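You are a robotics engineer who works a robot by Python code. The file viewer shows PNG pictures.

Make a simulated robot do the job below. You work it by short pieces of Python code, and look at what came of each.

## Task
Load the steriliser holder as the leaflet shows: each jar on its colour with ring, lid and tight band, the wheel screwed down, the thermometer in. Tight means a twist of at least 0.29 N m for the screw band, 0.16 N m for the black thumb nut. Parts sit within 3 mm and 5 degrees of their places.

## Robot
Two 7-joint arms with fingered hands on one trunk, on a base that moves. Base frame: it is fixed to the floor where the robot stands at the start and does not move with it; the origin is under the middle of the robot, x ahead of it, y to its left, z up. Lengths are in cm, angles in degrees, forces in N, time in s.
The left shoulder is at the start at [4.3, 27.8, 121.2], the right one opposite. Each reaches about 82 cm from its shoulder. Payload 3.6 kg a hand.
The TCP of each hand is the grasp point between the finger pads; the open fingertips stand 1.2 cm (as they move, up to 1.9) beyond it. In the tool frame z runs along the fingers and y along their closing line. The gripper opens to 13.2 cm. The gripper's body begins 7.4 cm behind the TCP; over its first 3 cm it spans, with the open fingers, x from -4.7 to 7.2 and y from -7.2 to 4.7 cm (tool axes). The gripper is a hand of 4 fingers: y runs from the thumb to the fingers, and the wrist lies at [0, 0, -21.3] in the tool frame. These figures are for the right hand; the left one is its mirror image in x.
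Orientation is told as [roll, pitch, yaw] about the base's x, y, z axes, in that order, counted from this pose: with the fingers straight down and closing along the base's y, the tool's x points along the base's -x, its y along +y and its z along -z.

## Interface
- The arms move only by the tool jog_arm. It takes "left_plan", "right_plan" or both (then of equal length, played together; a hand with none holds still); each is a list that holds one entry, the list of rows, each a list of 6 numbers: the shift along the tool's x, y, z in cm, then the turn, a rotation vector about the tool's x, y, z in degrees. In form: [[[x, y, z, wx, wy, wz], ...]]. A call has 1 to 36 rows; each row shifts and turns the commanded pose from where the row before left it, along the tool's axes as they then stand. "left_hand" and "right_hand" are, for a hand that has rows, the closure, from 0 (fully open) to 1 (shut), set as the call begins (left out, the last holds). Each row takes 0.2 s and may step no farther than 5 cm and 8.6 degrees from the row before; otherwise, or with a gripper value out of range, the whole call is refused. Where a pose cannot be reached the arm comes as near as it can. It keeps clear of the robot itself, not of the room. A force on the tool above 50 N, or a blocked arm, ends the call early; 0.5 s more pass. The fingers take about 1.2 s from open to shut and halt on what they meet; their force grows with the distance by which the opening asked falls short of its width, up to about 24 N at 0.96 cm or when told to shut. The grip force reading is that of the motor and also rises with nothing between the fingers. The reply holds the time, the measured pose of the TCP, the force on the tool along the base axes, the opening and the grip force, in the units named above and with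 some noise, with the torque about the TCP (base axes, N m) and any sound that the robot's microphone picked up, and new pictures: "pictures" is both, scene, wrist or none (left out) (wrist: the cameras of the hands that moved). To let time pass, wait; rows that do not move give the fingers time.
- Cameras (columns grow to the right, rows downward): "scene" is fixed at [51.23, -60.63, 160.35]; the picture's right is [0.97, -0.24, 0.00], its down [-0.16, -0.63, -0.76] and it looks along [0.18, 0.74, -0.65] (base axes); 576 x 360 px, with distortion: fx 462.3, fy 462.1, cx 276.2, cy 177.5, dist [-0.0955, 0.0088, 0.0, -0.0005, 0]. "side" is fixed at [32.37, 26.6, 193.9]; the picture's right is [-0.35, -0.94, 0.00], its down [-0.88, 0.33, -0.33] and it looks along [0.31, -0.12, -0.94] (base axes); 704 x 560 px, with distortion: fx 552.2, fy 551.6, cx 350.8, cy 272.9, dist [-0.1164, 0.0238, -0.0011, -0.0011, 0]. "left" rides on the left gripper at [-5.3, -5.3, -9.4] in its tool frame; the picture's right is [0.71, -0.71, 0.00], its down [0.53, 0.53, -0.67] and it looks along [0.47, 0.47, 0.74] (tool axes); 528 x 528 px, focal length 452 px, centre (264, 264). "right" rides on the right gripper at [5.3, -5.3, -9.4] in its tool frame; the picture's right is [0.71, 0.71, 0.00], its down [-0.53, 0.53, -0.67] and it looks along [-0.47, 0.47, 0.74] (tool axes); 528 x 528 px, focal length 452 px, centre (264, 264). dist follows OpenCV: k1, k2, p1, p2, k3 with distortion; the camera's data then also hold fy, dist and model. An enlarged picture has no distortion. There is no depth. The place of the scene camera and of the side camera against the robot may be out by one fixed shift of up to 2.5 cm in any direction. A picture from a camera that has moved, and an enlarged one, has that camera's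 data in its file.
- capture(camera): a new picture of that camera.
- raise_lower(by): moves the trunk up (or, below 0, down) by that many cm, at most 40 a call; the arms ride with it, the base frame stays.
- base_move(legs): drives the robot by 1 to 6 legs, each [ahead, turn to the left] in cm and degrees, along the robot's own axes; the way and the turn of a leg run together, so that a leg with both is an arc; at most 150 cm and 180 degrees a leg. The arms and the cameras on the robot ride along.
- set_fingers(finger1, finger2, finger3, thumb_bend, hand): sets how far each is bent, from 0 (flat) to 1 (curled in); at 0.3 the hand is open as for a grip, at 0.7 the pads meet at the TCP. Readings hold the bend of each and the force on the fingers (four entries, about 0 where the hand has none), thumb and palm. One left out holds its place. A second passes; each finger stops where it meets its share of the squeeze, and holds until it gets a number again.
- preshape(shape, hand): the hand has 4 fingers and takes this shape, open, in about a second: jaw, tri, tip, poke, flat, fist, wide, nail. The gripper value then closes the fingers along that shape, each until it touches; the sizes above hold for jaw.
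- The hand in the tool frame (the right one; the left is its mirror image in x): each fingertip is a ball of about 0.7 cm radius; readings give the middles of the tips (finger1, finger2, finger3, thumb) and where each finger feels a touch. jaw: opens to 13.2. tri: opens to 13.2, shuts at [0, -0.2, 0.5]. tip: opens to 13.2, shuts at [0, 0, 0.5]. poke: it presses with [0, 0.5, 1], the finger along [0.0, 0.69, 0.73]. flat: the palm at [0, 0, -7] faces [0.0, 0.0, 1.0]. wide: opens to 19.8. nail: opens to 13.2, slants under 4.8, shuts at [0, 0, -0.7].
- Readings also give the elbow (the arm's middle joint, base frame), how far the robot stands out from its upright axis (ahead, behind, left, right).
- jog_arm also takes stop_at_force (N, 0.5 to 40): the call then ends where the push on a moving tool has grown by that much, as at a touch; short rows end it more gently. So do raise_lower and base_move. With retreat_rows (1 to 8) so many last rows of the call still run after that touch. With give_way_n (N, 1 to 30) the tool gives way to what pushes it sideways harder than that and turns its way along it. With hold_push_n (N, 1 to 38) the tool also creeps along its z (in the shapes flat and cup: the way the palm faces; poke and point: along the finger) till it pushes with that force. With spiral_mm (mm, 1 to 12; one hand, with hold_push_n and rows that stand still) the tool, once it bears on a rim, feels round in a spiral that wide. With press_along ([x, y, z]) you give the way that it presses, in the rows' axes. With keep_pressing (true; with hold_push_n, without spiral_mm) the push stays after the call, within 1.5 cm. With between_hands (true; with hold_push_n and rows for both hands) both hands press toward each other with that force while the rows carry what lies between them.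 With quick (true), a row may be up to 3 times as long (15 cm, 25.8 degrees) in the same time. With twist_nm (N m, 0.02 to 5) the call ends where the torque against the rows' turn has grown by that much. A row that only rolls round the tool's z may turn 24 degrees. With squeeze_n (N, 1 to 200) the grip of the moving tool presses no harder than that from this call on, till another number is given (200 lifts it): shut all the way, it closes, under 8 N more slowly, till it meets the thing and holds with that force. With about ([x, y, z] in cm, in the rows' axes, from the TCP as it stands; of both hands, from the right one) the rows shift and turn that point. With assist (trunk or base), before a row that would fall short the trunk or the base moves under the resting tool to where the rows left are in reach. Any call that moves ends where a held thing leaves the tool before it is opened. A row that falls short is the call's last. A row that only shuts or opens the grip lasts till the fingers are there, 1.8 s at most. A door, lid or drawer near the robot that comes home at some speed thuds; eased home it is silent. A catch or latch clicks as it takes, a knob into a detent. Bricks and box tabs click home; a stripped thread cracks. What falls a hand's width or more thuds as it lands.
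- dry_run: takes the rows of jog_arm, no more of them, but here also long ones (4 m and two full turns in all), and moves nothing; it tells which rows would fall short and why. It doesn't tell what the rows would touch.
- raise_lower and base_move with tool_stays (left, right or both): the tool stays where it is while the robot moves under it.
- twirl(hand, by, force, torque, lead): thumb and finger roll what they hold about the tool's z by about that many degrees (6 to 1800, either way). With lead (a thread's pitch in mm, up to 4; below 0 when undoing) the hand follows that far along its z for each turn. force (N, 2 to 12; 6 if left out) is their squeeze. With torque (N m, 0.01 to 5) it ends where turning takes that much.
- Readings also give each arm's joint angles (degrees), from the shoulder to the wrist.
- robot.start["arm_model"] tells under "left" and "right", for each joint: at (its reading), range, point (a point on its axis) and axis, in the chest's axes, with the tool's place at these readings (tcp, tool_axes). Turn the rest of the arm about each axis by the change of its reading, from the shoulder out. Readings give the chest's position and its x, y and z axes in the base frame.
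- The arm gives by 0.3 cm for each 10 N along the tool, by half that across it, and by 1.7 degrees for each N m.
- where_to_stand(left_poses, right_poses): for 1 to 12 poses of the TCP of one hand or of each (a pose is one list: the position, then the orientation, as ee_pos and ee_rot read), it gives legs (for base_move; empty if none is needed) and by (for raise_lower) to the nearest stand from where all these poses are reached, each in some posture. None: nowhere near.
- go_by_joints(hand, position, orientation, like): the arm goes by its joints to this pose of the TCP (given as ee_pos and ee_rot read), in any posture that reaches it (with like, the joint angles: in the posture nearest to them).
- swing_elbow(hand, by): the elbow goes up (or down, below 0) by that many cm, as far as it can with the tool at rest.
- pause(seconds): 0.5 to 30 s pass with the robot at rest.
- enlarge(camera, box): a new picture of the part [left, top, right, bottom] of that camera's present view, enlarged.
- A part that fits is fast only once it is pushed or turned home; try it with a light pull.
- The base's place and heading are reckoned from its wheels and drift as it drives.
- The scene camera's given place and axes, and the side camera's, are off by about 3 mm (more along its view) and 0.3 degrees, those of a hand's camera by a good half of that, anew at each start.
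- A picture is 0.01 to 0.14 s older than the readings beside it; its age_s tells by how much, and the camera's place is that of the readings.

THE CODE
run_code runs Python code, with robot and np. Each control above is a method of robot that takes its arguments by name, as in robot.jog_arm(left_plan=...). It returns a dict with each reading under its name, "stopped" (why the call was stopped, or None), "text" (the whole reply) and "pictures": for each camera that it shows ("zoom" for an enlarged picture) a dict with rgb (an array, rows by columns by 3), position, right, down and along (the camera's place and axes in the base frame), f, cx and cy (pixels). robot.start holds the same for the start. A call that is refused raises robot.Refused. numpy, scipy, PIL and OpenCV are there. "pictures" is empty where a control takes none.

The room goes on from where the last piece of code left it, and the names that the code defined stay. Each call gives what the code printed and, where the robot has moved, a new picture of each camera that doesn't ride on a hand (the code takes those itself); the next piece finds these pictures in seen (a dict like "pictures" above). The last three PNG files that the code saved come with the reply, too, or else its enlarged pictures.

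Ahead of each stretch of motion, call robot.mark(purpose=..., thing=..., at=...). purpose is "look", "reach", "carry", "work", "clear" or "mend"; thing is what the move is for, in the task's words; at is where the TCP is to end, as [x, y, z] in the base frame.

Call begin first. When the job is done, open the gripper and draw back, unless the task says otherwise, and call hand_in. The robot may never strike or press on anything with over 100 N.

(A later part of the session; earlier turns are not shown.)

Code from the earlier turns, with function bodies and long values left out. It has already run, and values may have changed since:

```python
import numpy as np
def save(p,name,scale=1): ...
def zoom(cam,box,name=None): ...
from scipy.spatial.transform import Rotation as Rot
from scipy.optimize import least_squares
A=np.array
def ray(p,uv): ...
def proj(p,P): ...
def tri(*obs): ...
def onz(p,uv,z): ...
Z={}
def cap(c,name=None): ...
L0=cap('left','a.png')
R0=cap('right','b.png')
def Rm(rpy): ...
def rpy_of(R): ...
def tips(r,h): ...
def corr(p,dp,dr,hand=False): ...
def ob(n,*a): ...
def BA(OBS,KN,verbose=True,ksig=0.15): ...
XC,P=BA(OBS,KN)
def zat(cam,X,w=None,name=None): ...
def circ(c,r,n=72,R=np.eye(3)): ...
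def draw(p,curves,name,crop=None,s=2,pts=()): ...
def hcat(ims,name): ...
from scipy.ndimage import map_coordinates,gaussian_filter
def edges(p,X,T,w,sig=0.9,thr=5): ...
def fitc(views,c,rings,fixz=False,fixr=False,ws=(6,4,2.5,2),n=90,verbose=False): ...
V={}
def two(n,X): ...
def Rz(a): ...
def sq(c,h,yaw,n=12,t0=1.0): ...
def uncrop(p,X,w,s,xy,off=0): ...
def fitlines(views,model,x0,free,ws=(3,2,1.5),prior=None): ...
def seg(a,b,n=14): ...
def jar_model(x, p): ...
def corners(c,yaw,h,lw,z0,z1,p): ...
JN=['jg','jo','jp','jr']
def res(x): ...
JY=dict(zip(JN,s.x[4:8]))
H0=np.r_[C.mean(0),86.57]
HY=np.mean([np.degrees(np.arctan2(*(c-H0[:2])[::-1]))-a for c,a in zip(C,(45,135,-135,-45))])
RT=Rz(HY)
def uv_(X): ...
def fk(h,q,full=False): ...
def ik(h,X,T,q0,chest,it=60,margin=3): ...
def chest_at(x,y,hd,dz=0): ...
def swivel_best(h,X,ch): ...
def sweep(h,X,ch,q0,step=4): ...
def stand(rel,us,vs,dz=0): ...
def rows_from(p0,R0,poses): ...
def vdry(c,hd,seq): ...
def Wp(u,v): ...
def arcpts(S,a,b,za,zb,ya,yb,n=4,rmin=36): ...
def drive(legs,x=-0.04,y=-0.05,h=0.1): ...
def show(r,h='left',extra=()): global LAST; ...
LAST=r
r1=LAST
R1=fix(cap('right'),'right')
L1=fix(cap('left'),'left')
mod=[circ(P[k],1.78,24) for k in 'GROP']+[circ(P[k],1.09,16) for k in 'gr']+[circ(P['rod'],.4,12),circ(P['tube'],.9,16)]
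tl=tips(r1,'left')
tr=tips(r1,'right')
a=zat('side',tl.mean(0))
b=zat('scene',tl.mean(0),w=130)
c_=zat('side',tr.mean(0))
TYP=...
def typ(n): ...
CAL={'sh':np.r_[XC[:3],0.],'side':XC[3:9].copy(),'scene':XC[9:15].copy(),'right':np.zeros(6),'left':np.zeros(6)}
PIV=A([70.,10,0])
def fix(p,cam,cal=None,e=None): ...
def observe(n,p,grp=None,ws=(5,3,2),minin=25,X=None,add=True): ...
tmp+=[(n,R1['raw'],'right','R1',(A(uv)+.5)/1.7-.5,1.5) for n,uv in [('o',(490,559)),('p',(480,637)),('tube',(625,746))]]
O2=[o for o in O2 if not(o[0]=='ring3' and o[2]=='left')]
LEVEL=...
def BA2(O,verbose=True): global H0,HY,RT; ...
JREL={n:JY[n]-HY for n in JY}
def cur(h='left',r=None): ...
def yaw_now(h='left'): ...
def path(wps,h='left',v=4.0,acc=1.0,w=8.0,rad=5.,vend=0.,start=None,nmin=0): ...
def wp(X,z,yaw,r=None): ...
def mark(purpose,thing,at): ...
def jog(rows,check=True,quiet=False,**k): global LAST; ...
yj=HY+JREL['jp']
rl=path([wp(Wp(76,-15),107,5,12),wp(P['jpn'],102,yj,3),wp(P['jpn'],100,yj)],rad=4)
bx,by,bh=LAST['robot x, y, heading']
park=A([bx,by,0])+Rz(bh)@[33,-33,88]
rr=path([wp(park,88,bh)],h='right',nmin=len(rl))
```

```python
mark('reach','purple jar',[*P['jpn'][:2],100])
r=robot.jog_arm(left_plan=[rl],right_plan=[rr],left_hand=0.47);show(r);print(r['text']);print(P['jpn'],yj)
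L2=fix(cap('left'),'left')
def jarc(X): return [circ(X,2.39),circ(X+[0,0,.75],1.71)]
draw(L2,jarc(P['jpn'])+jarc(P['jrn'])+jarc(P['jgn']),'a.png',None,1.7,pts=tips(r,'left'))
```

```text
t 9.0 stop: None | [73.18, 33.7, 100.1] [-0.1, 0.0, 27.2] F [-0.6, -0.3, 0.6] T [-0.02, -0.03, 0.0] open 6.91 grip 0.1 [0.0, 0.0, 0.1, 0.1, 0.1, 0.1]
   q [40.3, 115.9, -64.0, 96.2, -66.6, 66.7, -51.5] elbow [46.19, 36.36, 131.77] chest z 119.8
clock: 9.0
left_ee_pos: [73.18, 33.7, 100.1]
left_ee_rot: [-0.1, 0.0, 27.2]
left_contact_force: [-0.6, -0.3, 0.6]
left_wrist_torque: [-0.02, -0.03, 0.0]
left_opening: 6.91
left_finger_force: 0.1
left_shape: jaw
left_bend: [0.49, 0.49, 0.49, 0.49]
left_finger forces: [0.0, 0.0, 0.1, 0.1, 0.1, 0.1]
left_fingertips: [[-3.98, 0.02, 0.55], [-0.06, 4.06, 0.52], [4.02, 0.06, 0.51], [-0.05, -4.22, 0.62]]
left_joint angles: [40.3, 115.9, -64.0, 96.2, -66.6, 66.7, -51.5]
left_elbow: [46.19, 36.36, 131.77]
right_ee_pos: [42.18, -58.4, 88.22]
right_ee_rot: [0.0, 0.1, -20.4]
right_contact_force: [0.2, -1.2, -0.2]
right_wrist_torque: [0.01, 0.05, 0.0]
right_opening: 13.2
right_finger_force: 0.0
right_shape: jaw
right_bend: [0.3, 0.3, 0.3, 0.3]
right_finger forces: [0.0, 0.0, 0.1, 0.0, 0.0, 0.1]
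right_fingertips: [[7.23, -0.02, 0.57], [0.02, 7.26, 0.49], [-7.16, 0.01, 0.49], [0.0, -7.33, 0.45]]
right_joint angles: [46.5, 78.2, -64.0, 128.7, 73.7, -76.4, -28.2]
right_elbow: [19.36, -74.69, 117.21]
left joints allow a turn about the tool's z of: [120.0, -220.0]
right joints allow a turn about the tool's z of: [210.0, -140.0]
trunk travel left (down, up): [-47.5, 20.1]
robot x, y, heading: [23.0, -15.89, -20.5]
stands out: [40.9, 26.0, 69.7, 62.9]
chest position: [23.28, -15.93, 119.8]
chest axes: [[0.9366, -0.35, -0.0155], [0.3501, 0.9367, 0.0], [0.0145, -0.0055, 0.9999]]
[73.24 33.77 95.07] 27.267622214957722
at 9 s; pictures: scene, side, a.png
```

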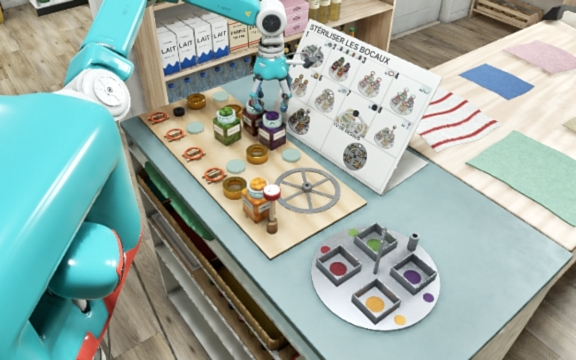

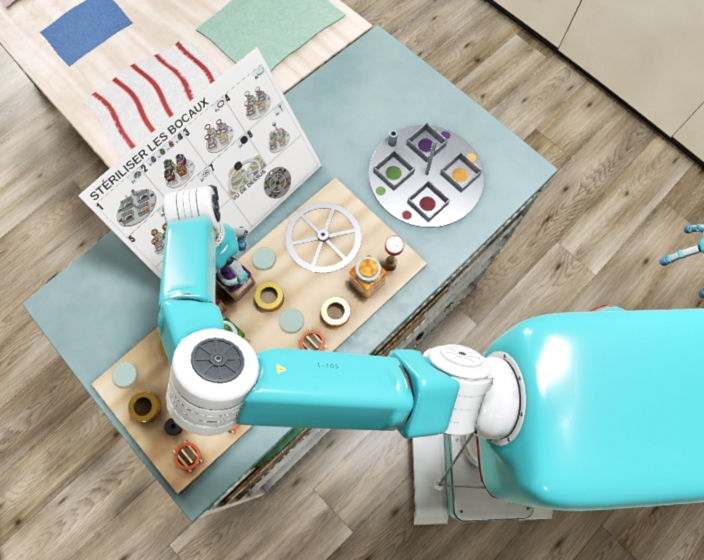

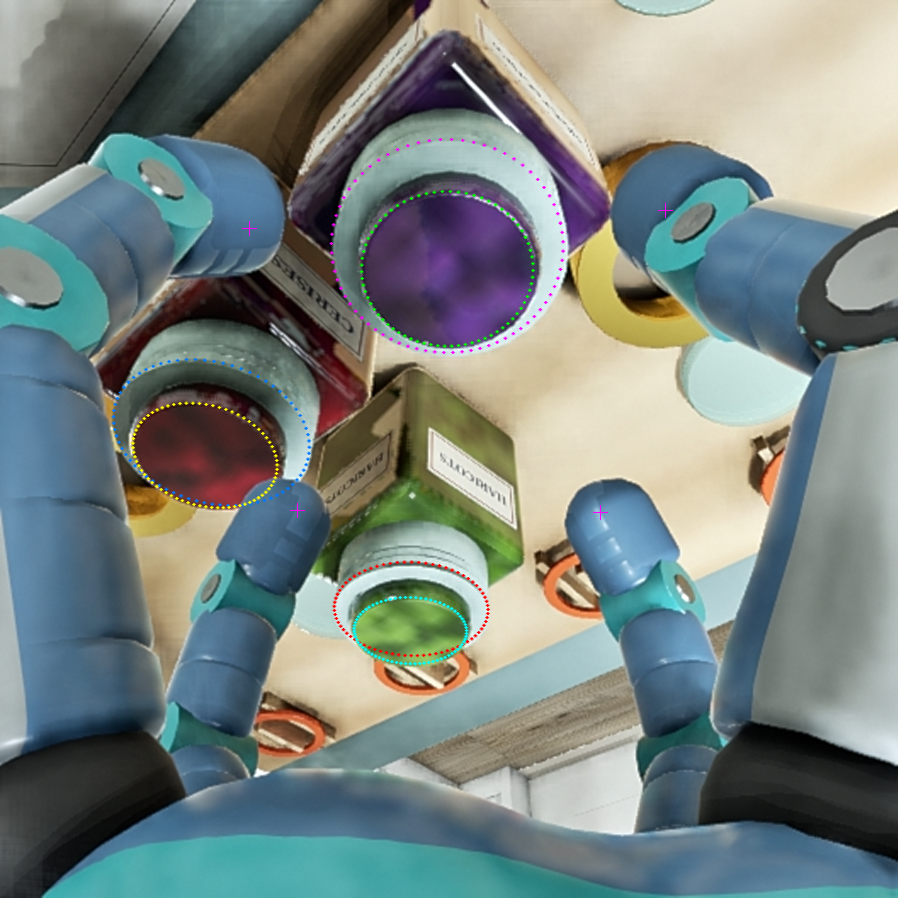

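```python
for n in ['jpn','jrn','jgn']:
    c,q=observe(n,zat('left',P[n],w=200),'L2',ws=(7,4,2.5));print(n,c-P[n],q)
BA2(O2)
for n in ['jpn','jgn','jon','jrn','R','P']: print(n,P[n])
r=jog(path([wp(P['jpn'],P['jpn'][2]-0.35,HY+JREL['jp'])],v=2,acc=0.8))
a=zat('scene',P['jpn']);L=fix(cap('left'),'left')
hcat([draw(a,jarc(P['jpn']),None,(P['jpn']+[0,0,1],150),3,pts=tips(r,'left')),draw(L,jarc(P['jpn']),None,None,1.7,pts=tips(r,'left'))],'a.png')
```

```text
jpn [-0.07 -0.01  0.  ] (61, 0.61)
jrn [-0.08  0.06  0.  ] (78, 0.65)
jgn [-0.2   0.04  0.  ] (98, 0.47)
{'sh': [-0.38, -2.23, -0.16, -0.65], 'side': [0.21, 0.09, -0.17, 0.13, 0.1, -0.01], 'scene': [-0.22, -0.11, 0.17, -0.09, 0.08, 0.4], 'right': [0.01, -0.06, 0.06, 0.11, 0.03, -0.13], 'left': [-0.01, 0.02, -0.03, 0.23, -0.15, 0.02]}
rms 0.31 out []
moved R [ 0. -0.  0.] lid4 [-0.  0.  0.] H0 [ 82.75 -12.7   86.34] 22.06 groups {'L1': [0.01, 0.02, -0.02, -0.01, -0.01, -0.0], 'L2': [-0.01, -0.03, 0.03, 0.03, -0.0, -0.0], 'R1': [0.0, -0.0, 0.0, 0.01, 0.0, -0.01]}
jpn [73.24 33.76 95.07]
jgn [62.06 38.58 95.09]
jon [64.06  9.08 95.07]
jrn [70.33 40.89 95.07]
R [75.98 -9.83 86.34]
P [ 89.52 -15.57  86.34]
t 10.7 stop: None | [73.34, 33.67, 94.92] [0.4, -0.2, 27.4] F [-0.3, -2.9, 2.6] T [0.2, 0.09, 0.02] open 6.87 grip 0.0 [0.1, 4.2, 0.0, 0.1, 0.0, 0.0]
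   q [36.8, 111.3, -66.4, 95.5, -69.9, 60.3, -49.6] elbow [47.63, 36.65, 129.66] chest z 119.8
   left_touch [None, [-0.09, 5.32, -0.3], None, None]
at 11 s; pictures: scene, side, a.png
```

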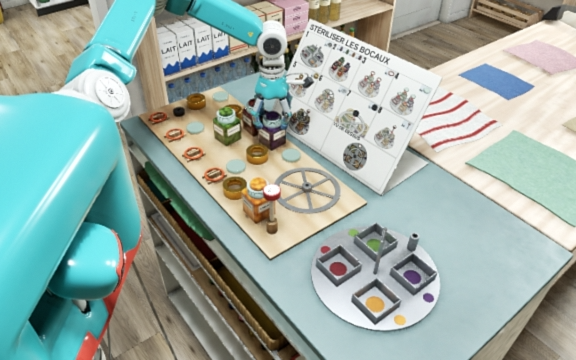

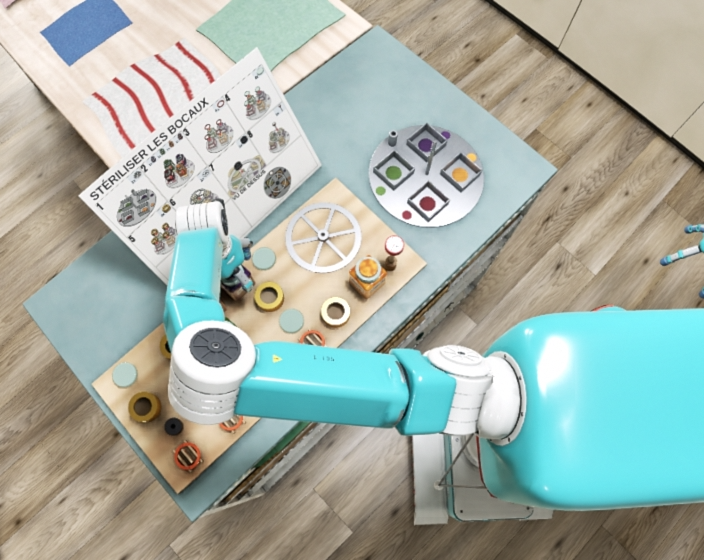

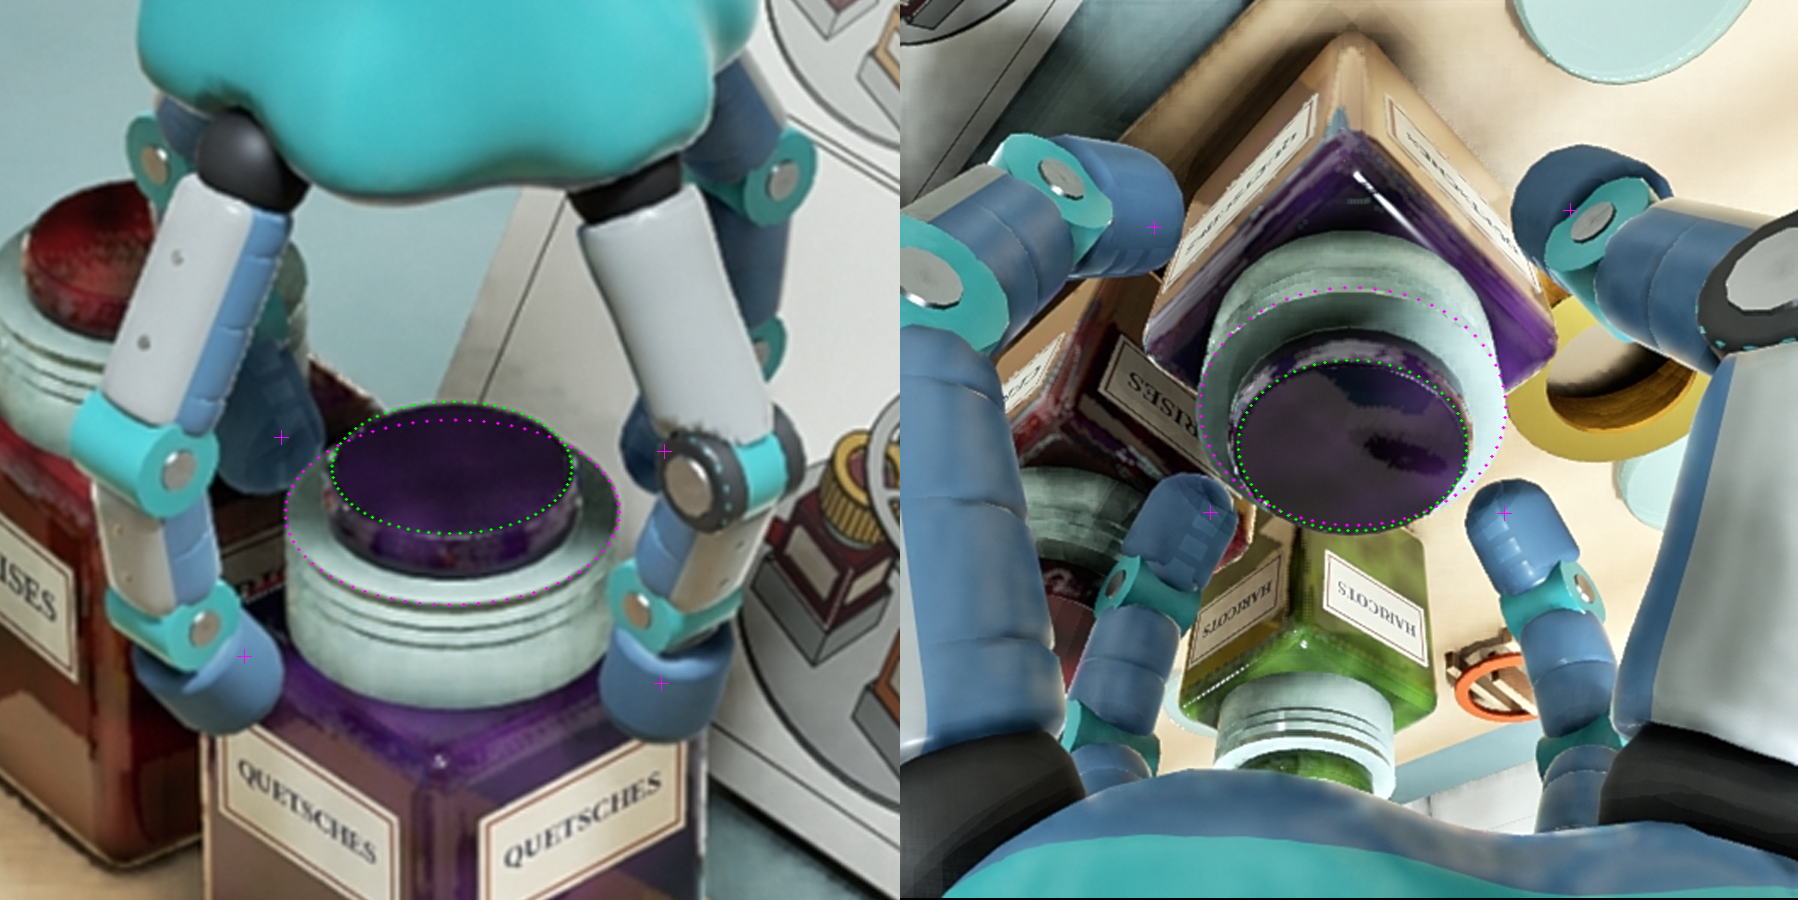

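```python
ZR=[[0.]*6]
def grip(n,val=1.0,**k):
    r=jog(ZR,check=False,left_hand=val,squeeze_n=n,**k);t=A(r['left_fingertips']);print('   tips',t.tolist(),'centre',[(t[0,0]+t[2,0])/2,(t[1,1]+t[3,1])/2]);return r
r=grip(16)
def look(n,cams=('scene','left'),X=None,ws=(7,4,2.5),w=220):
    X=P[n] if X is None else X;ps=[zat(c,X,w=w if c=='left' else None) for c in cams]
    for p in ps:
        c,q=observe(n,p,X=X,ws=ws,add=False);print('   ',n,p['cam'],c,c-X,q)
    return ps
ps=look('jpn');ps2=look('jrn',('scene',))
hcat([draw(ps[0],jarc(P['jpn'])+jarc(P['jrn']),None,None,1.6),draw(ps[1],jarc(P['jpn']),None,None,1.4,pts=tips(r,'left'))],'a.png')
```

```text
t 12.8 stop: None | [73.21, 34.02, 94.78] [0.0, 0.0, 27.3] F [0.5, 0.2, -0.7] T [-0.05, -0.01, 0.0] open 4.15 grip 15.9 [13.0, 14.1, 14.5, 0.0, 16.0, 0.0]
   q [36.5, 111.6, -66.8, 95.6, -69.3, 59.6, -50.3] elbow [47.82, 36.63, 129.86] chest z 119.79
   left_mean force [0.45, -0.7, 0.55]
   left_touch [[-2.27, 0.01, 0.48], [0.11, 2.34, 0.5], [2.46, 0.07, 0.46], [0.16, -2.37, 0.47]]
   right_mean force [0.1, 0.04, -0.11]
   tips [[-2.67, -0.02, 0.47], [0.02, 2.86, 0.52], [2.93, 0.02, 0.51], [0.01, -2.69, 0.47]] centre [np.float64(0.13000000000000012), np.float64(0.08499999999999996)]
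    jpn scene [73.09 33.94 95.07] [-0.15  0.19  0.  ] (135, 0.46)
    jpn left [73.18 33.79 95.07] [-0.06  0.04  0.  ] (21, 0.76)
    jrn scene [70.32 40.88 95.07] [-0.01 -0.01  0.  ] (91, 0.39)
at 13 s; pictures: scene, side, a.png
```

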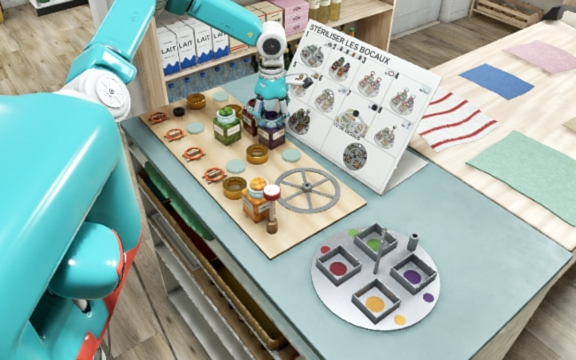

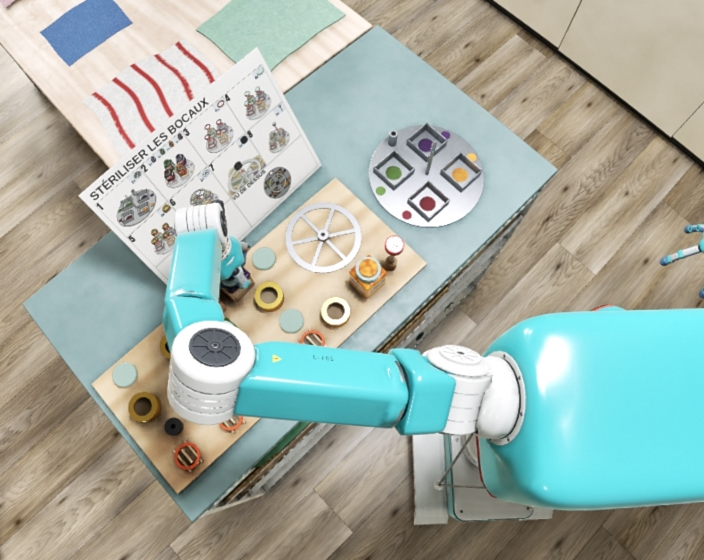

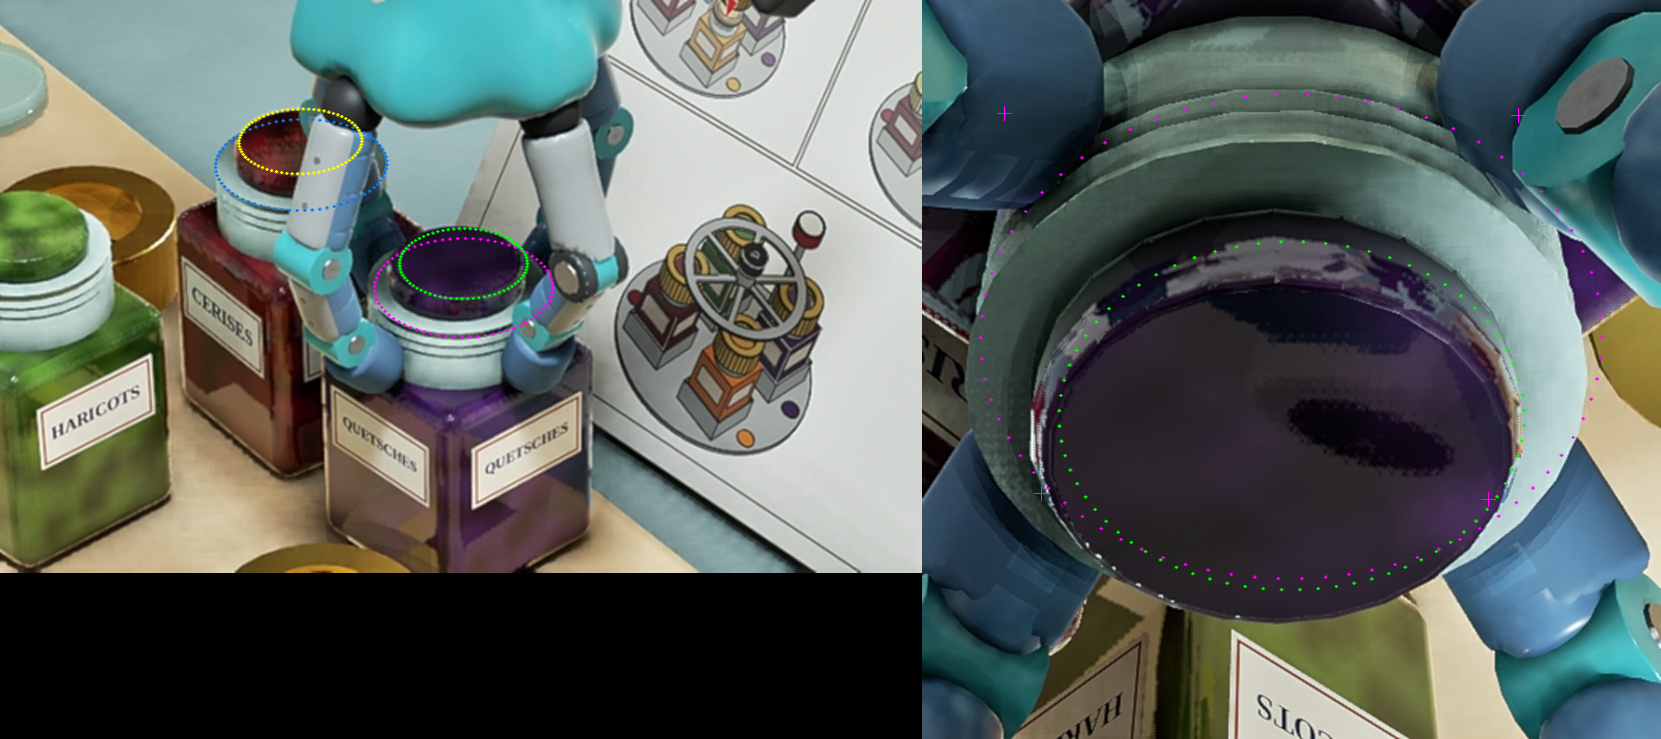

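```python
for i in range(4):
    r=robot.pause(seconds=0.5);p=cap('left');X,R=cur(r=r)
    print(r['left_ee_pos'],r['left_ee_rot'],p['position'],R.T@(p['position']-X),r['left_mean force'] if 'left_mean force' in r else r['left_contact_force'],r['left_fingertips'][1],r['left_joint angles'])
LAST=r
ps=[zat('scene',P['jpn']),zat('left',P['jpn'],w=260)]
c,rs,q=fitc(ps[1:],P['jpn']+[-0.2,0.25,0],TYP['j'],fixz=True,fixr=True,ws=(12,7,4,2.5));print(c,q)
c,rs,q=fitc(ps,c,TYP['j'],fixr=True,ws=(5,4,2.5));print(c,q,'in tool',R.T@(c-X))
draw(ps[1],jarc(c),'a.png',None,1.5)
```

```text
[73.22, 34.01, 94.79] [0.0, 0.0, 27.3] [ 80.41  31.53 104.17] [-5.25 -5.5  -9.38] [0.45, -0.02, -0.06] [0.02, 2.86, 0.52] [36.5, 111.6, -66.8, 95.6, -69.4, 59.7, -50.3]
[73.2, 34.04, 94.77] [0.0, 0.0, 27.3] [ 80.38  31.56 104.16] [-5.24 -5.5  -9.39] [0.31, 0.31, 0.06] [0.02, 2.86, 0.52] [36.5, 111.6, -66.8, 95.6, -69.3, 59.5, -50.4]
[73.2, 34.03, 94.77] [0.0, 0.0, 27.3] [ 80.37  31.56 104.15] [-5.24 -5.48 -9.38] [0.4, -0.06, 0.07] [0.02, 2.86, 0.52] [36.5, 111.7, -66.8, 95.6, -69.2, 59.5, -50.4]
[73.2, 34.03, 94.77] [0.0, 0.0, 27.3] [ 80.37  31.56 104.15] [-5.24 -5.48 -9.38] [0.49, -0.01, 0.22] [0.02, 2.86, 0.52] [36.5, 111.7, -66.8, 95.6, -69.2, 59.5, -50.4]
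[72.91 34.03 95.07] (50, 1.05)
[72.96 33.94 95.15] (176, 0.77) in tool [ 0.25  0.03 -0.38]
at 15 s; pictures: scene, side, a.png
```

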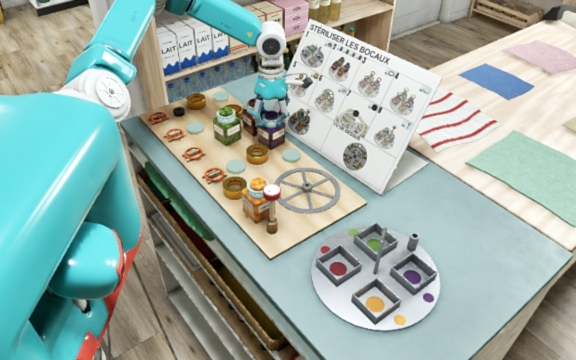

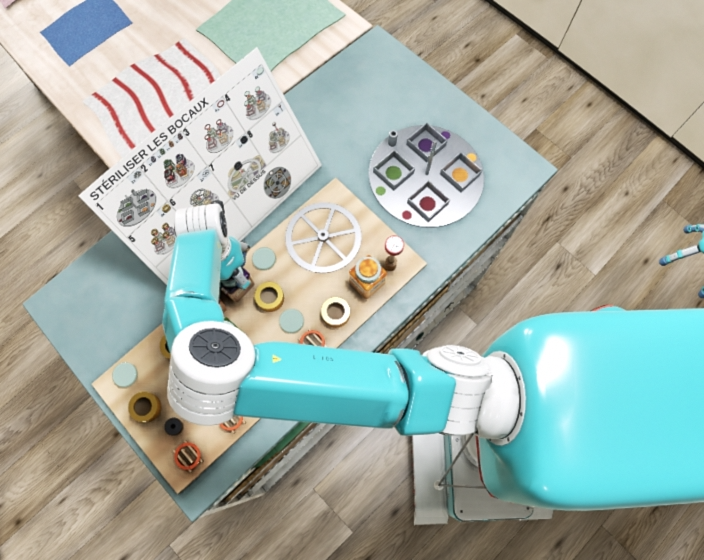

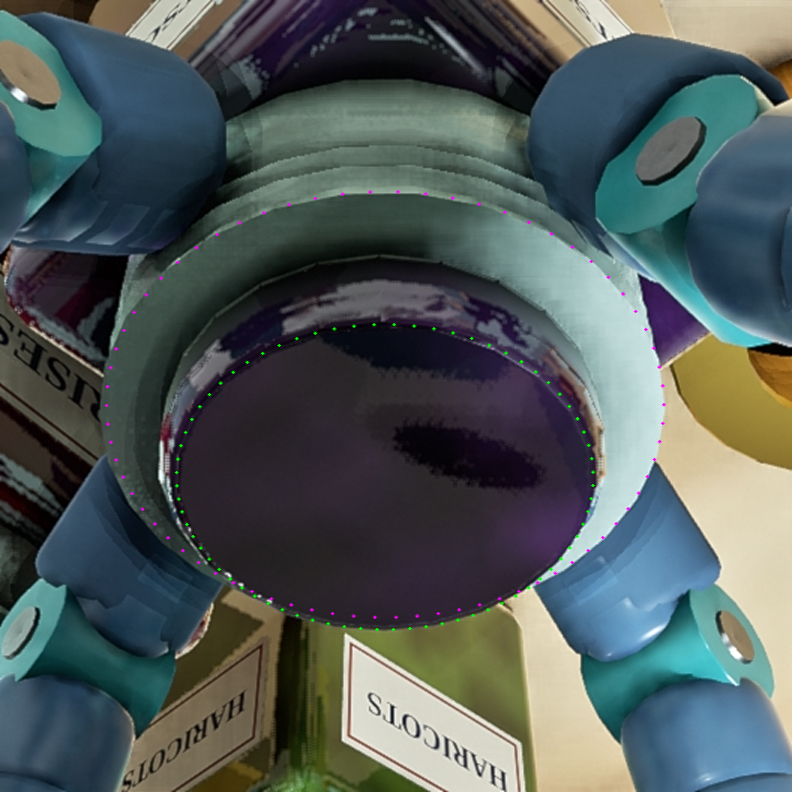

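```python
def rel(p,pos,rot):
    p=p.get('raw',p);R=Rm(rot);Rc=np.stack([p['right'],p['down'],p['along']],1)
    print((R.T@(p['position']-A(pos))).round(2),(R.T@Rc).T.round(4).tolist())
rel(L0,robot.start['left_ee_pos'],robot.start['left_ee_rot'])
rel(L1,r1['left_ee_pos'],r1['left_ee_rot'])
rel(L2,[73.18, 33.7, 100.1],[-0.1, 0.0, 27.2])
rel(L,[73.34, 33.67, 94.92],[0.4, -0.2, 27.4])
rel(ps[1],r['left_ee_pos'],r['left_ee_rot'])
rel(R0,robot.start['right_ee_pos'],robot.start['right_ee_rot'])
rel(R1,r1['right_ee_pos'],r1['right_ee_rot'])
rel(cap('right'),r['right_ee_pos'],r['right_ee_rot'])
for rr in (robot.start,r1,r):
    x,t=fk('left',rr['left_joint angles']);print(A(rr['chest position'])+A(rr['chest axes']).T@x-rr['left_ee_pos'])
```

```text
[-5.43 -5.35 -9.43] [[0.7066, -0.7076, -0.0005], [0.5268, 0.5265, -0.6673], [0.4724, 0.4713, 0.7448]]
[-5.38 -5.47 -9.41] [[0.7074, -0.7068, -0.0013], [0.5258, 0.5274, -0.6674], [0.4724, 0.4714, 0.7448]]
[-5.4  -5.38 -9.44] [[0.7077, -0.7064, -0.0015], [0.5254, 0.5278, -0.6674], [0.4723, 0.4716, 0.7447]]
[-5.4  -5.34 -9.49] [[0.7068, -0.7073, 0.002], [0.5285, 0.5263, -0.6662], [0.4701, 0.472, 0.7458]]
[-5.24 -5.48 -9.38] [[0.7072, -0.707, 0.0031], [0.5285, 0.5258, -0.6666], [0.4695, 0.4731, 0.7454]]
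[ 5.54 -5.09 -9.44] [[0.7066, 0.7076, 0.0005], [-0.5254, 0.5252, -0.6694], [-0.474, 0.4727, 0.7429]]
[ 5.38 -5.34 -9.36] [[0.7067, 0.7075, 0.0003], [-0.5255, 0.5253, -0.6693], [-0.4736, 0.4728, 0.743]]
[ 5.45 -5.19 -9.32] [[0.7077, 0.7065, 0.0011], [-0.5246, 0.5266, -0.6689], [-0.4732, 0.4729, 0.7433]]
[-0.   -0.04  0.28]
[-0.16 -0.    0.33]
[-0.08  0.1   0.33]
at 15 s; pictures: none, as the robot has not moved
```

```python
X,R=cur()
mark('carry','purple jar',[*P['P'][:2],94.4])
r=jog(path([wp(X,108.5,yaw_now(),6),wp(Wp(79,-25),109.5,HY,10),wp(P['P'],109,HY,6),wp(P['P'],98.1,HY)]))
X,R=cur();J=X+R@[0.13,0.09,-0.3]
def three(X,w=300): return [zat('side',X),zat('scene',X),zat('left',X,w=w)]
ps=[zat('side',P['P']+[0,0,5]),zat('scene',P['P']+[0,0,5]),fix(cap('left'),'left')]
cs=jarc(J)+[sq(J-[0,0,8.37],2.8,HY,t0=.85),sq(P['P']+[0,0,2.4],3.1,HY)]
hcat([draw(ps[0],cs,None,(P['P']+[0,0,5],190),2.3),draw(ps[1],cs,None,(P['P']+[0,0,5],178),2.5)],'a.png');draw(ps[2],cs,'b.png',None,1.7)
```

```text
t 20.1 stop: None | [89.54, -15.73, 98.17] [-0.2, -0.2, 22.3] F [-0.4, 1.1, -2.8] T [0.0, 0.01, -0.01] open 4.21 grip 16.2 [13.4, 14.9, 15.7, 0.0, 15.9, 0.0]
   q [81.7, 31.8, -65.2, 43.3, -97.3, 90.6, -20.7] elbow [67.65, 3.31, 119.77] chest z 119.79
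   left_touch [[-2.45, 0.02, 0.51], [0.06, 2.47, 0.48], [2.41, -0.08, 0.49], [-0.06, -2.36, 0.49]]
at 20 s; pictures: scene, side, a.png, b.png
```

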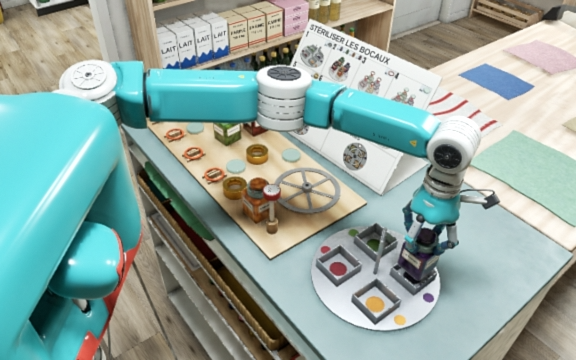

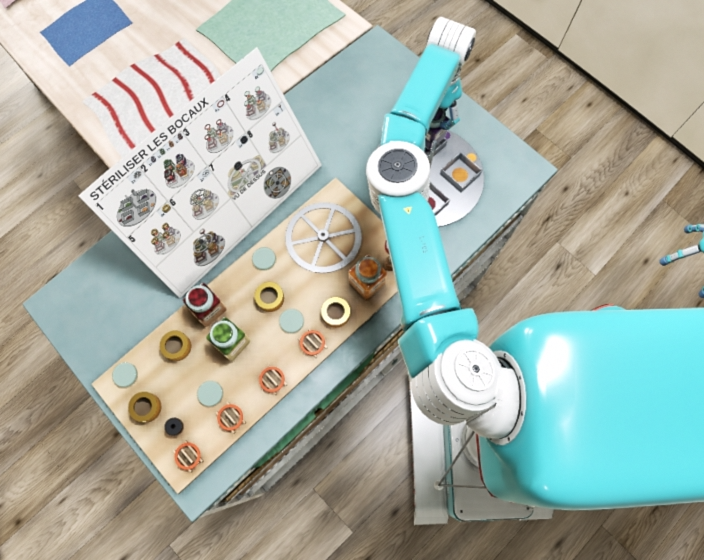

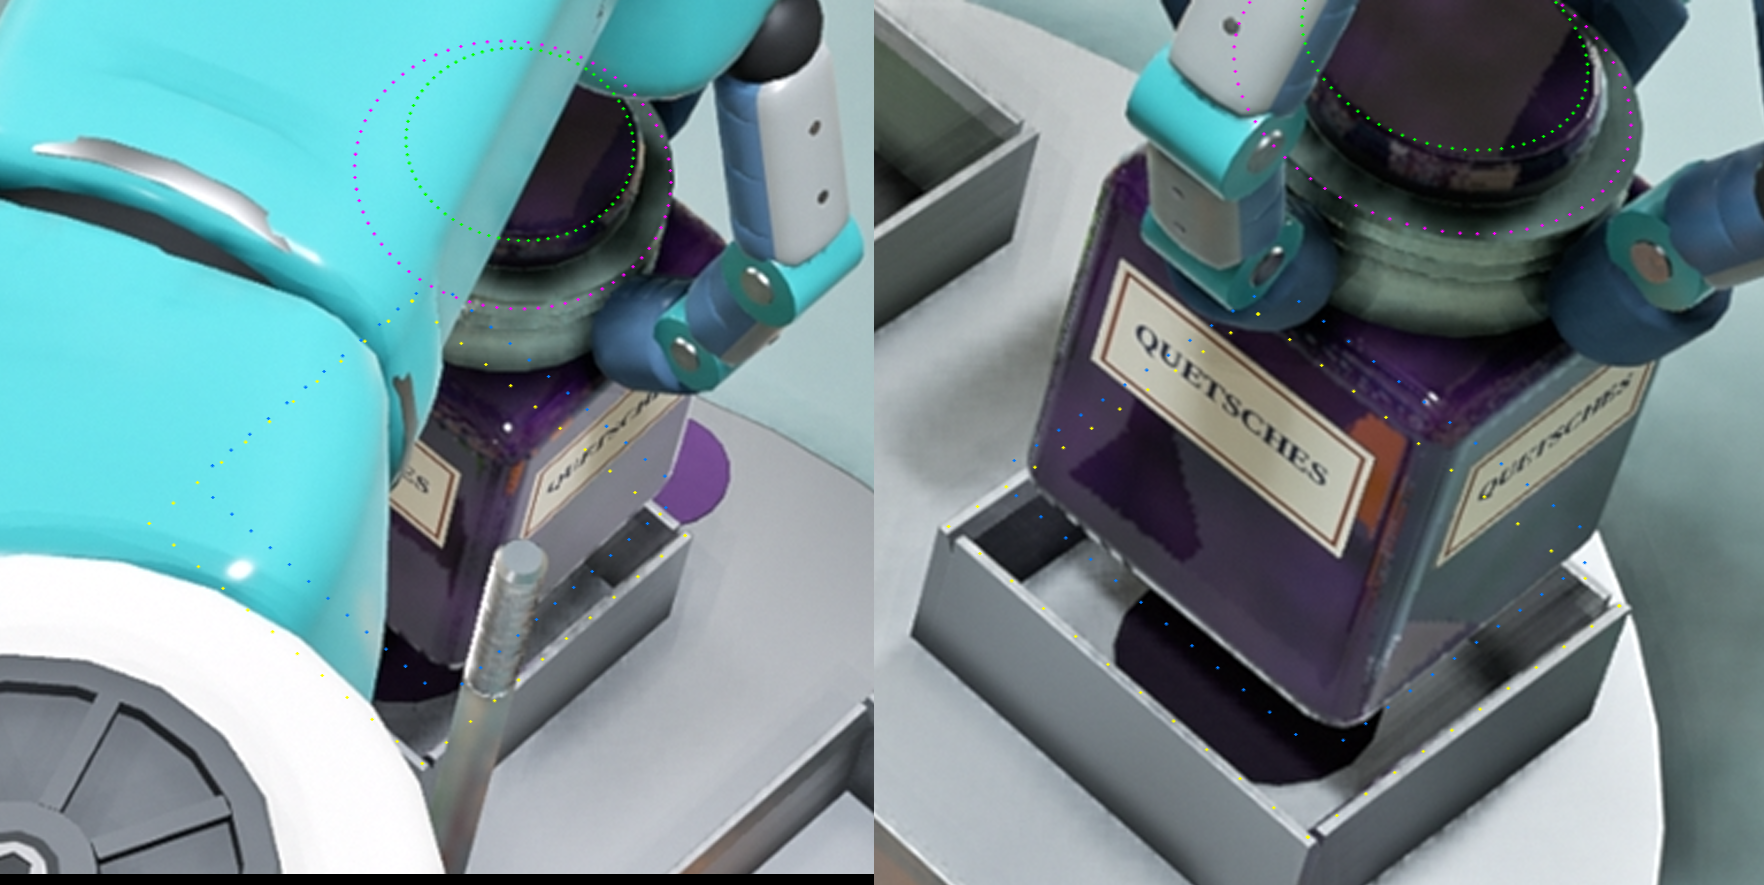

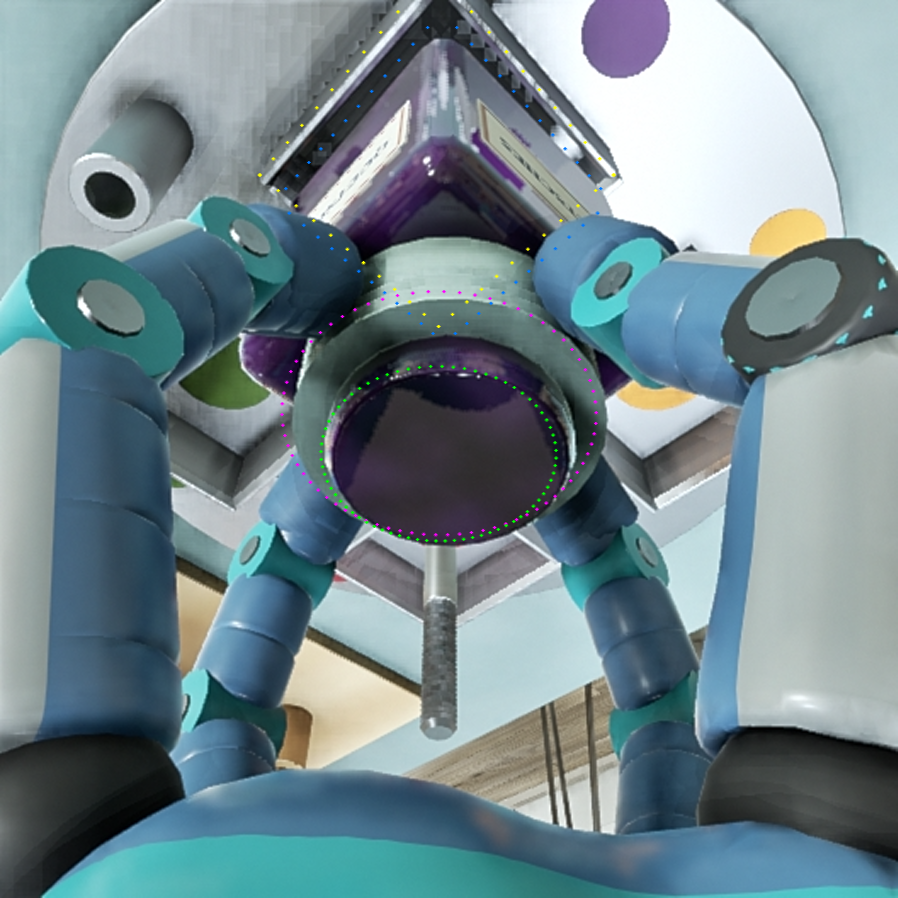

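```python
for n in ['p','tube','o']:
    o=observe(n,zat('left',P[n],w=160),'L3',ws=(14,8,4,2.5));print(n,o[0]-P[n],o[1])
BA2(O2)
ps=[fix(p,p['cam']) for p in ps]
def jarpose(views,picks,J0,yaw0,neck=True):
    def pose(x): return x[:3],Rot.from_rotvec(np.radians([x[3],x[4],0])).as_matrix()@Rz(x[5])
    LC=A([Rz(90*k)@[2.83,s*1.98,z] for k in range(4) for s in(-1,1) for z in(-4.96,-2.96)]);LN=A([Rz(90*k)[:,0] for k in range(4) for _ in range(4)])
    x=np.r_[J0,0,0,yaw0];E=[]
    def res(x):
        c,R=pose(x);o=[]
        for p,L in zip(views,picks):
            vis=(LN@R.T)@(A(p['position'])-c)>0;uv=proj(p,c+LC[vis]@R.T)
            for e in L: d=uv-e;o+=list(d[np.argmin((d**2).sum(1))])
        for p,pts,e,nn in E: o+=list(((proj(p,c+pts@R.T)-e)*nn).sum(1)*0.3)
        return A(o)
    x=least_squares(res,x,loss='soft_l1').x
    if neck:
        for w in (5,3,2):
            c,R=pose(x);E=[]
            for p in views[1:]:
                pts=circ([0,0,0],2.39,60);e,nn,ok=edges(p,c+pts@R.T,c+pts@Rz(0.5).T@R.T,w);E.append((p,pts[ok],e[ok],nn[ok]))
            s=least_squares(res,x,loss='cauchy',f_scale=0.8);x=s.x
    c,R=pose(x);n=2*sum(len(L) for L in picks);print('neck',c,'tilt',x[3:5],'yaw',round(x[5],2),'rms',res(x)[:n].std().round(2))
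    return c,R
cc=P['P']+[0,0,5]
pk=[[uncrop(ps[0],cc,190,2.3,q) for q in[(461,473),(444,548),(538,465),(520,541)]],
    [uncrop(ps[1],cc,178,2.5,q,874) for q in[(1121,259),(1375,456),(1339,558),(1090,356),(1471,463),(1435,567)]],
    [(A(q)+.5)/1.7-.5 for q in[(412,100),(399,152),(476,100),(487,149)]]]
c,Rj=jarpose(ps,pk,J,HY);bot=c+Rj@[0,0,-8.37];print('bottom',bot,'pocket',P['P'],HY)
cs=[circ(c,2.39,R=Rj),c+sq([0,0,-8.37],2.8,0,t0=.85)@Rj.T,sq(P['P']+[0,0,2.4],3.1,HY)]
hcat([draw(ps[1],cs,None,(cc,178),2.5),draw(ps[2],cs,None,None,1.7)],'a.png')
```

```text
p [-0.25 -0.07  0.  ] (55, 0.45)
tube [-0.22  0.    0.  ] (91, 0.99)
o [-0.24 -0.07  0.  ] (45, 0.26)
{'sh': [-0.36, -2.21, -0.18, -0.68], 'side': [0.23, 0.1, -0.15, 0.11, 0.12, -0.02], 'scene': [-0.22, -0.12, 0.13, -0.08, 0.09, 0.4], 'right': [0.01, -0.06, 0.06, 0.11, 0.04, -0.13], 'left': [-0.03, -0.05, -0.02, 0.22, -0.17, 0.01]}
rms 0.33 out []
moved R [-0.03 -0.01  0.01] lid4 [ 0.03 -0.01  0.  ] H0 [ 82.72 -12.72  86.36] 22.02 groups {'L1': [0.03, 0.05, -0.01, -0.03, -0.0, 0.01], 'L2': [0.01, 0.0, 0.03, 0.01, 0.01, -0.0], 'L3': [-0.05, -0.07, -0.02, 0.04, -0.03, -0.01], 'R1': [0.0, -0.0, 0.0, 0.01, 0.01, -0.01]}
neck [ 89.27 -15.89  98.6 ] tilt [ 1.15 -1.5 ] yaw 23.78 rms 2.11
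bottom [ 89.49 -15.73  90.24] pocket [ 89.48 -15.59  86.35] 22.01572106165393
at 20 s; pictures: a.png
```

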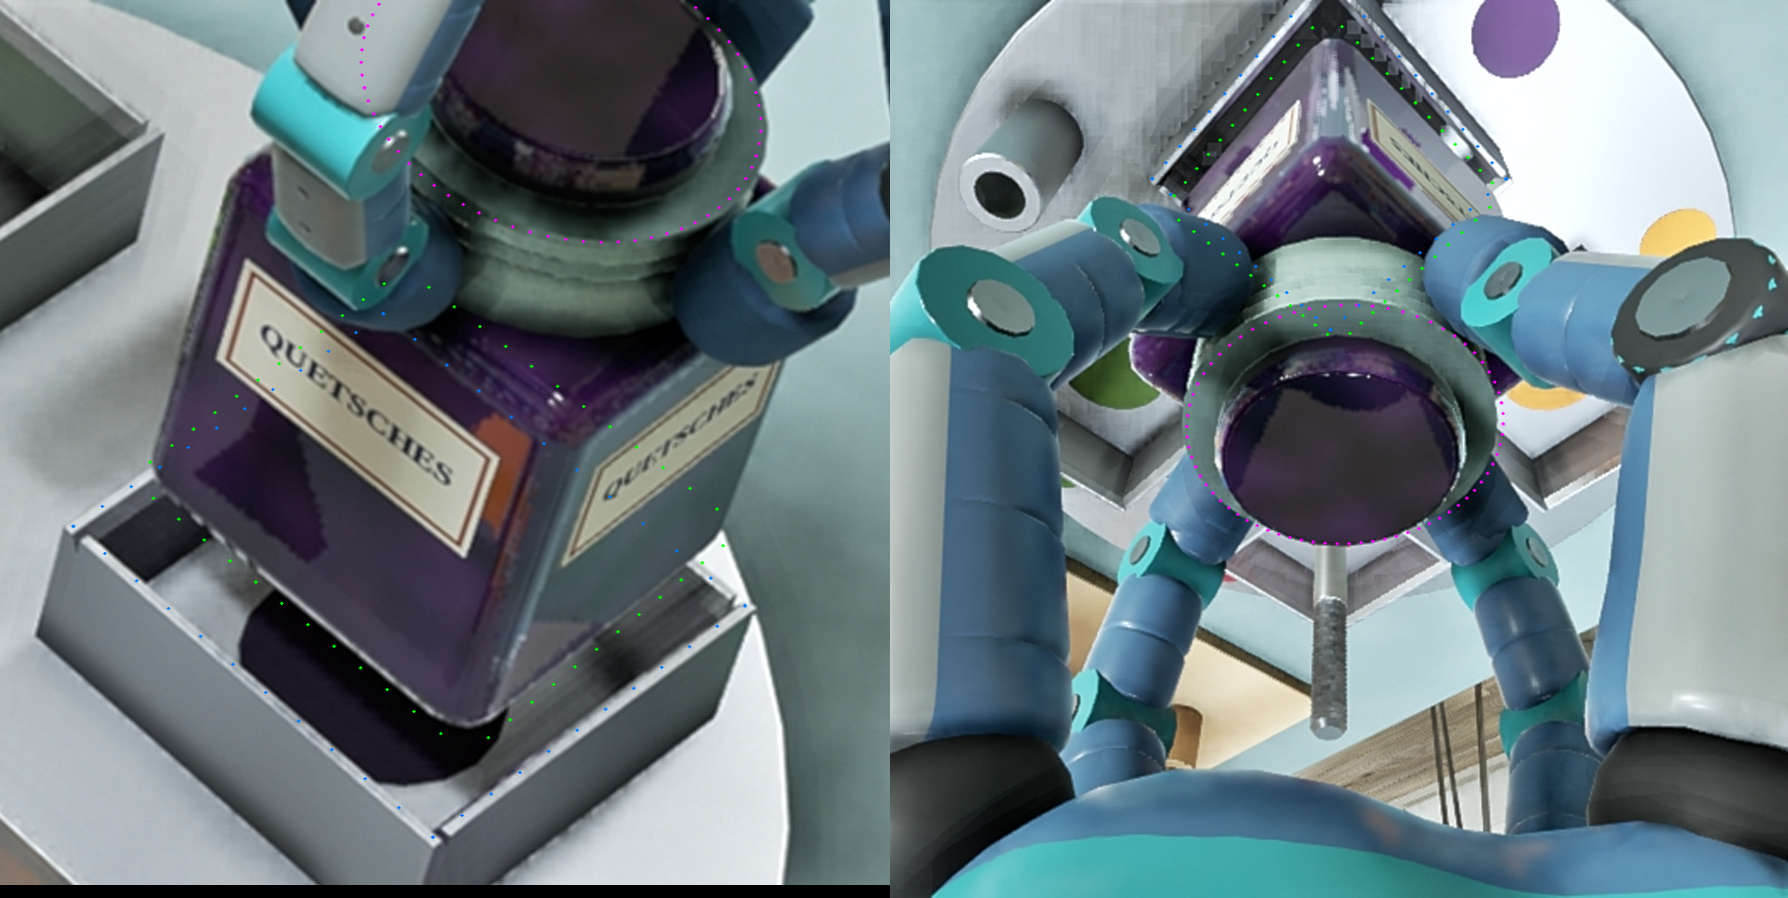

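```python
import inspect
GE={}
def BA2(O,verbose=True):
    names=sorted({o[0] for o in O});grps=sorted({o[3] for o in O if o[3] is not None});n0=28+6*len(grps)
    def unpack(x): return {'sh':x[:4],'side':x[4:10],'scene':x[10:16],'right':x[16:22],'left':x[22:28]}
    pics={}
    for i,o in enumerate(O): pics.setdefault(id(o[1]),[]).append(i)
    ni=A([names.index(o[0]) for o in O]);UV=A([o[4] for o in O]);SG=A([o[5] for o in O])[:,None]
    lv=[[names.index(n) for n in L if n in names] for L in LEVEL]
    def res(x):
        cal=unpack(x);Pp=x[n0:].reshape(-1,3);out=np.zeros((len(O),2))
        for idx in pics.values():
            o=O[idx[0]];e=None if o[3] is None else x[28+6*grps.index(o[3]):][:6]
            out[idx]=proj(fix(o[1],o[2],cal,e),Pp[ni[idx]])-UV[idx]
        pr=np.r_[x[:4]/3,x[4:16]/0.3,x[16:28]/0.17,x[28:n0]/np.tile([.09]*3+[.1]*3,len(grps))]
        return np.r_[(out/SG).ravel(),pr,np.concatenate([(Pp[i,2]-Pp[i,2].mean())/0.03 for i in lv if i])]
    x0=np.r_[CAL['sh'],CAL['side'],CAL['scene'],CAL['right'],CAL['left'],np.ravel([GE.get(g,np.zeros(6)) for g in grps]),np.ravel([P[n] for n in names])]
    s=least_squares(res,x0,loss='soft_l1',f_scale=2.,max_nfev=8);x=s.x
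    for k,v in unpack(x).items(): CAL[k]=v.copy()
    for i,g in enumerate(grps): GE[g]=x[28+6*i:34+6*i].copy()
    mv={n:X-P[n] for n,X in zip(names,x[n0:].reshape(-1,3))}
    for n in names: P[n]=P[n]+mv[n]
    r=s.fun[:2*len(O)].reshape(-1,2)
    global H0,HY,RT
    C=A([P[k] for k in 'GROP']);H0=C.mean(0)
    HY=np.mean([np.degrees(np.arctan2(*(c-H0)[1::-1]))-a for c,a in zip(C,(45,135,-135,-45))]);RT=Rz(HY);P['rod']=H0+[0,0,12.83]
    if verbose:
        print({k:v.round(2).tolist() for k,v in CAL.items()});print('rms',r.std().round(2),'out',[(o[0],o[2],o[3],e.round(1).tolist()) for o,e in zip(O,r) if abs(e).max()>3])
        print('moved R',mv.get('R'),'H0',H0,round(HY,2),'groups',{g:GE[g].round(2).tolist() for g in grps[-5:]})
BA2(O2)
ps=[fix(p,p['cam'],e=GE['L3'] if p['cam']=='left' else None) for p in ps]
c,Rj=jarpose(ps[:2],pk[:2],J,HY,neck=False);print(c+Rj@[0,0,-8.37])
c,Rj=jarpose(ps,pk,J,HY,neck=False);print(c+Rj@[0,0,-8.37])
c,Rj=jarpose(ps,pk,J,HY);bot=c+Rj@[0,0,-8.37];print('bottom',bot,'pocket',P['P'],HY,'tcp',cur()[0])
cs=[circ(c,2.39,R=Rj),c+sq([0,0,-8.37],2.6,0,t0=.85)@Rj.T,sq(P['P']+[0,0,2.4],3.1,HY),c+A([Rz(90*k)@[2.83,s*1.98,z] for k in range(4) for s in(-1,1) for z in(-4.96,-2.96)])@Rj.T]
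hcat([draw(ps[1],cs,None,(cc,178),2.5),draw(ps[2],cs,None,None,1.7)],'a.png')
```

```text
{'sh': [-0.36, -2.21, -0.18, -0.68], 'side': [0.23, 0.1, -0.15, 0.11, 0.12, -0.02], 'scene': [-0.22, -0.11, 0.13, -0.08, 0.09, 0.4], 'right': [0.01, -0.07, 0.06, 0.12, 0.04, -0.13], 'left': [-0.03, -0.06, -0.04, 0.2, -0.17, 0.0]}
rms 0.51 out []
moved R [-0. -0.  0.] H0 [ 82.71 -12.72  86.36] 22.01 groups {'L1': [0.03, 0.05, -0.0, -0.04, 0.01, -0.0], 'L2': [0.02, 0.0, 0.01, 0.0, 0.01, 0.0], 'L3': [-0.05, -0.06, -0.02, 0.02, -0.02, -0.01], 'R1': [0.0, -0.01, 0.0, 0.01, 0.0, -0.0]}
neck [ 89.5  -15.82  98.41] tilt [0.55 1.16] yaw 24.11 rms 0.91
[ 89.33 -15.74  90.04]
neck [ 89.31 -15.88  98.56] tilt [ 1.01 -1.19] yaw 23.82 rms 1.75
[ 89.48 -15.73  90.19]
neck [ 89.41 -15.81  98.48] tilt [0.56 0.14] yaw 24.12 rms 2.01
bottom [ 89.39 -15.73  90.12] pocket [ 89.48 -15.59  86.35] 22.01395485561361 tcp [ 89.54 -15.73  98.17]
at 20 s; pictures: a.png
```

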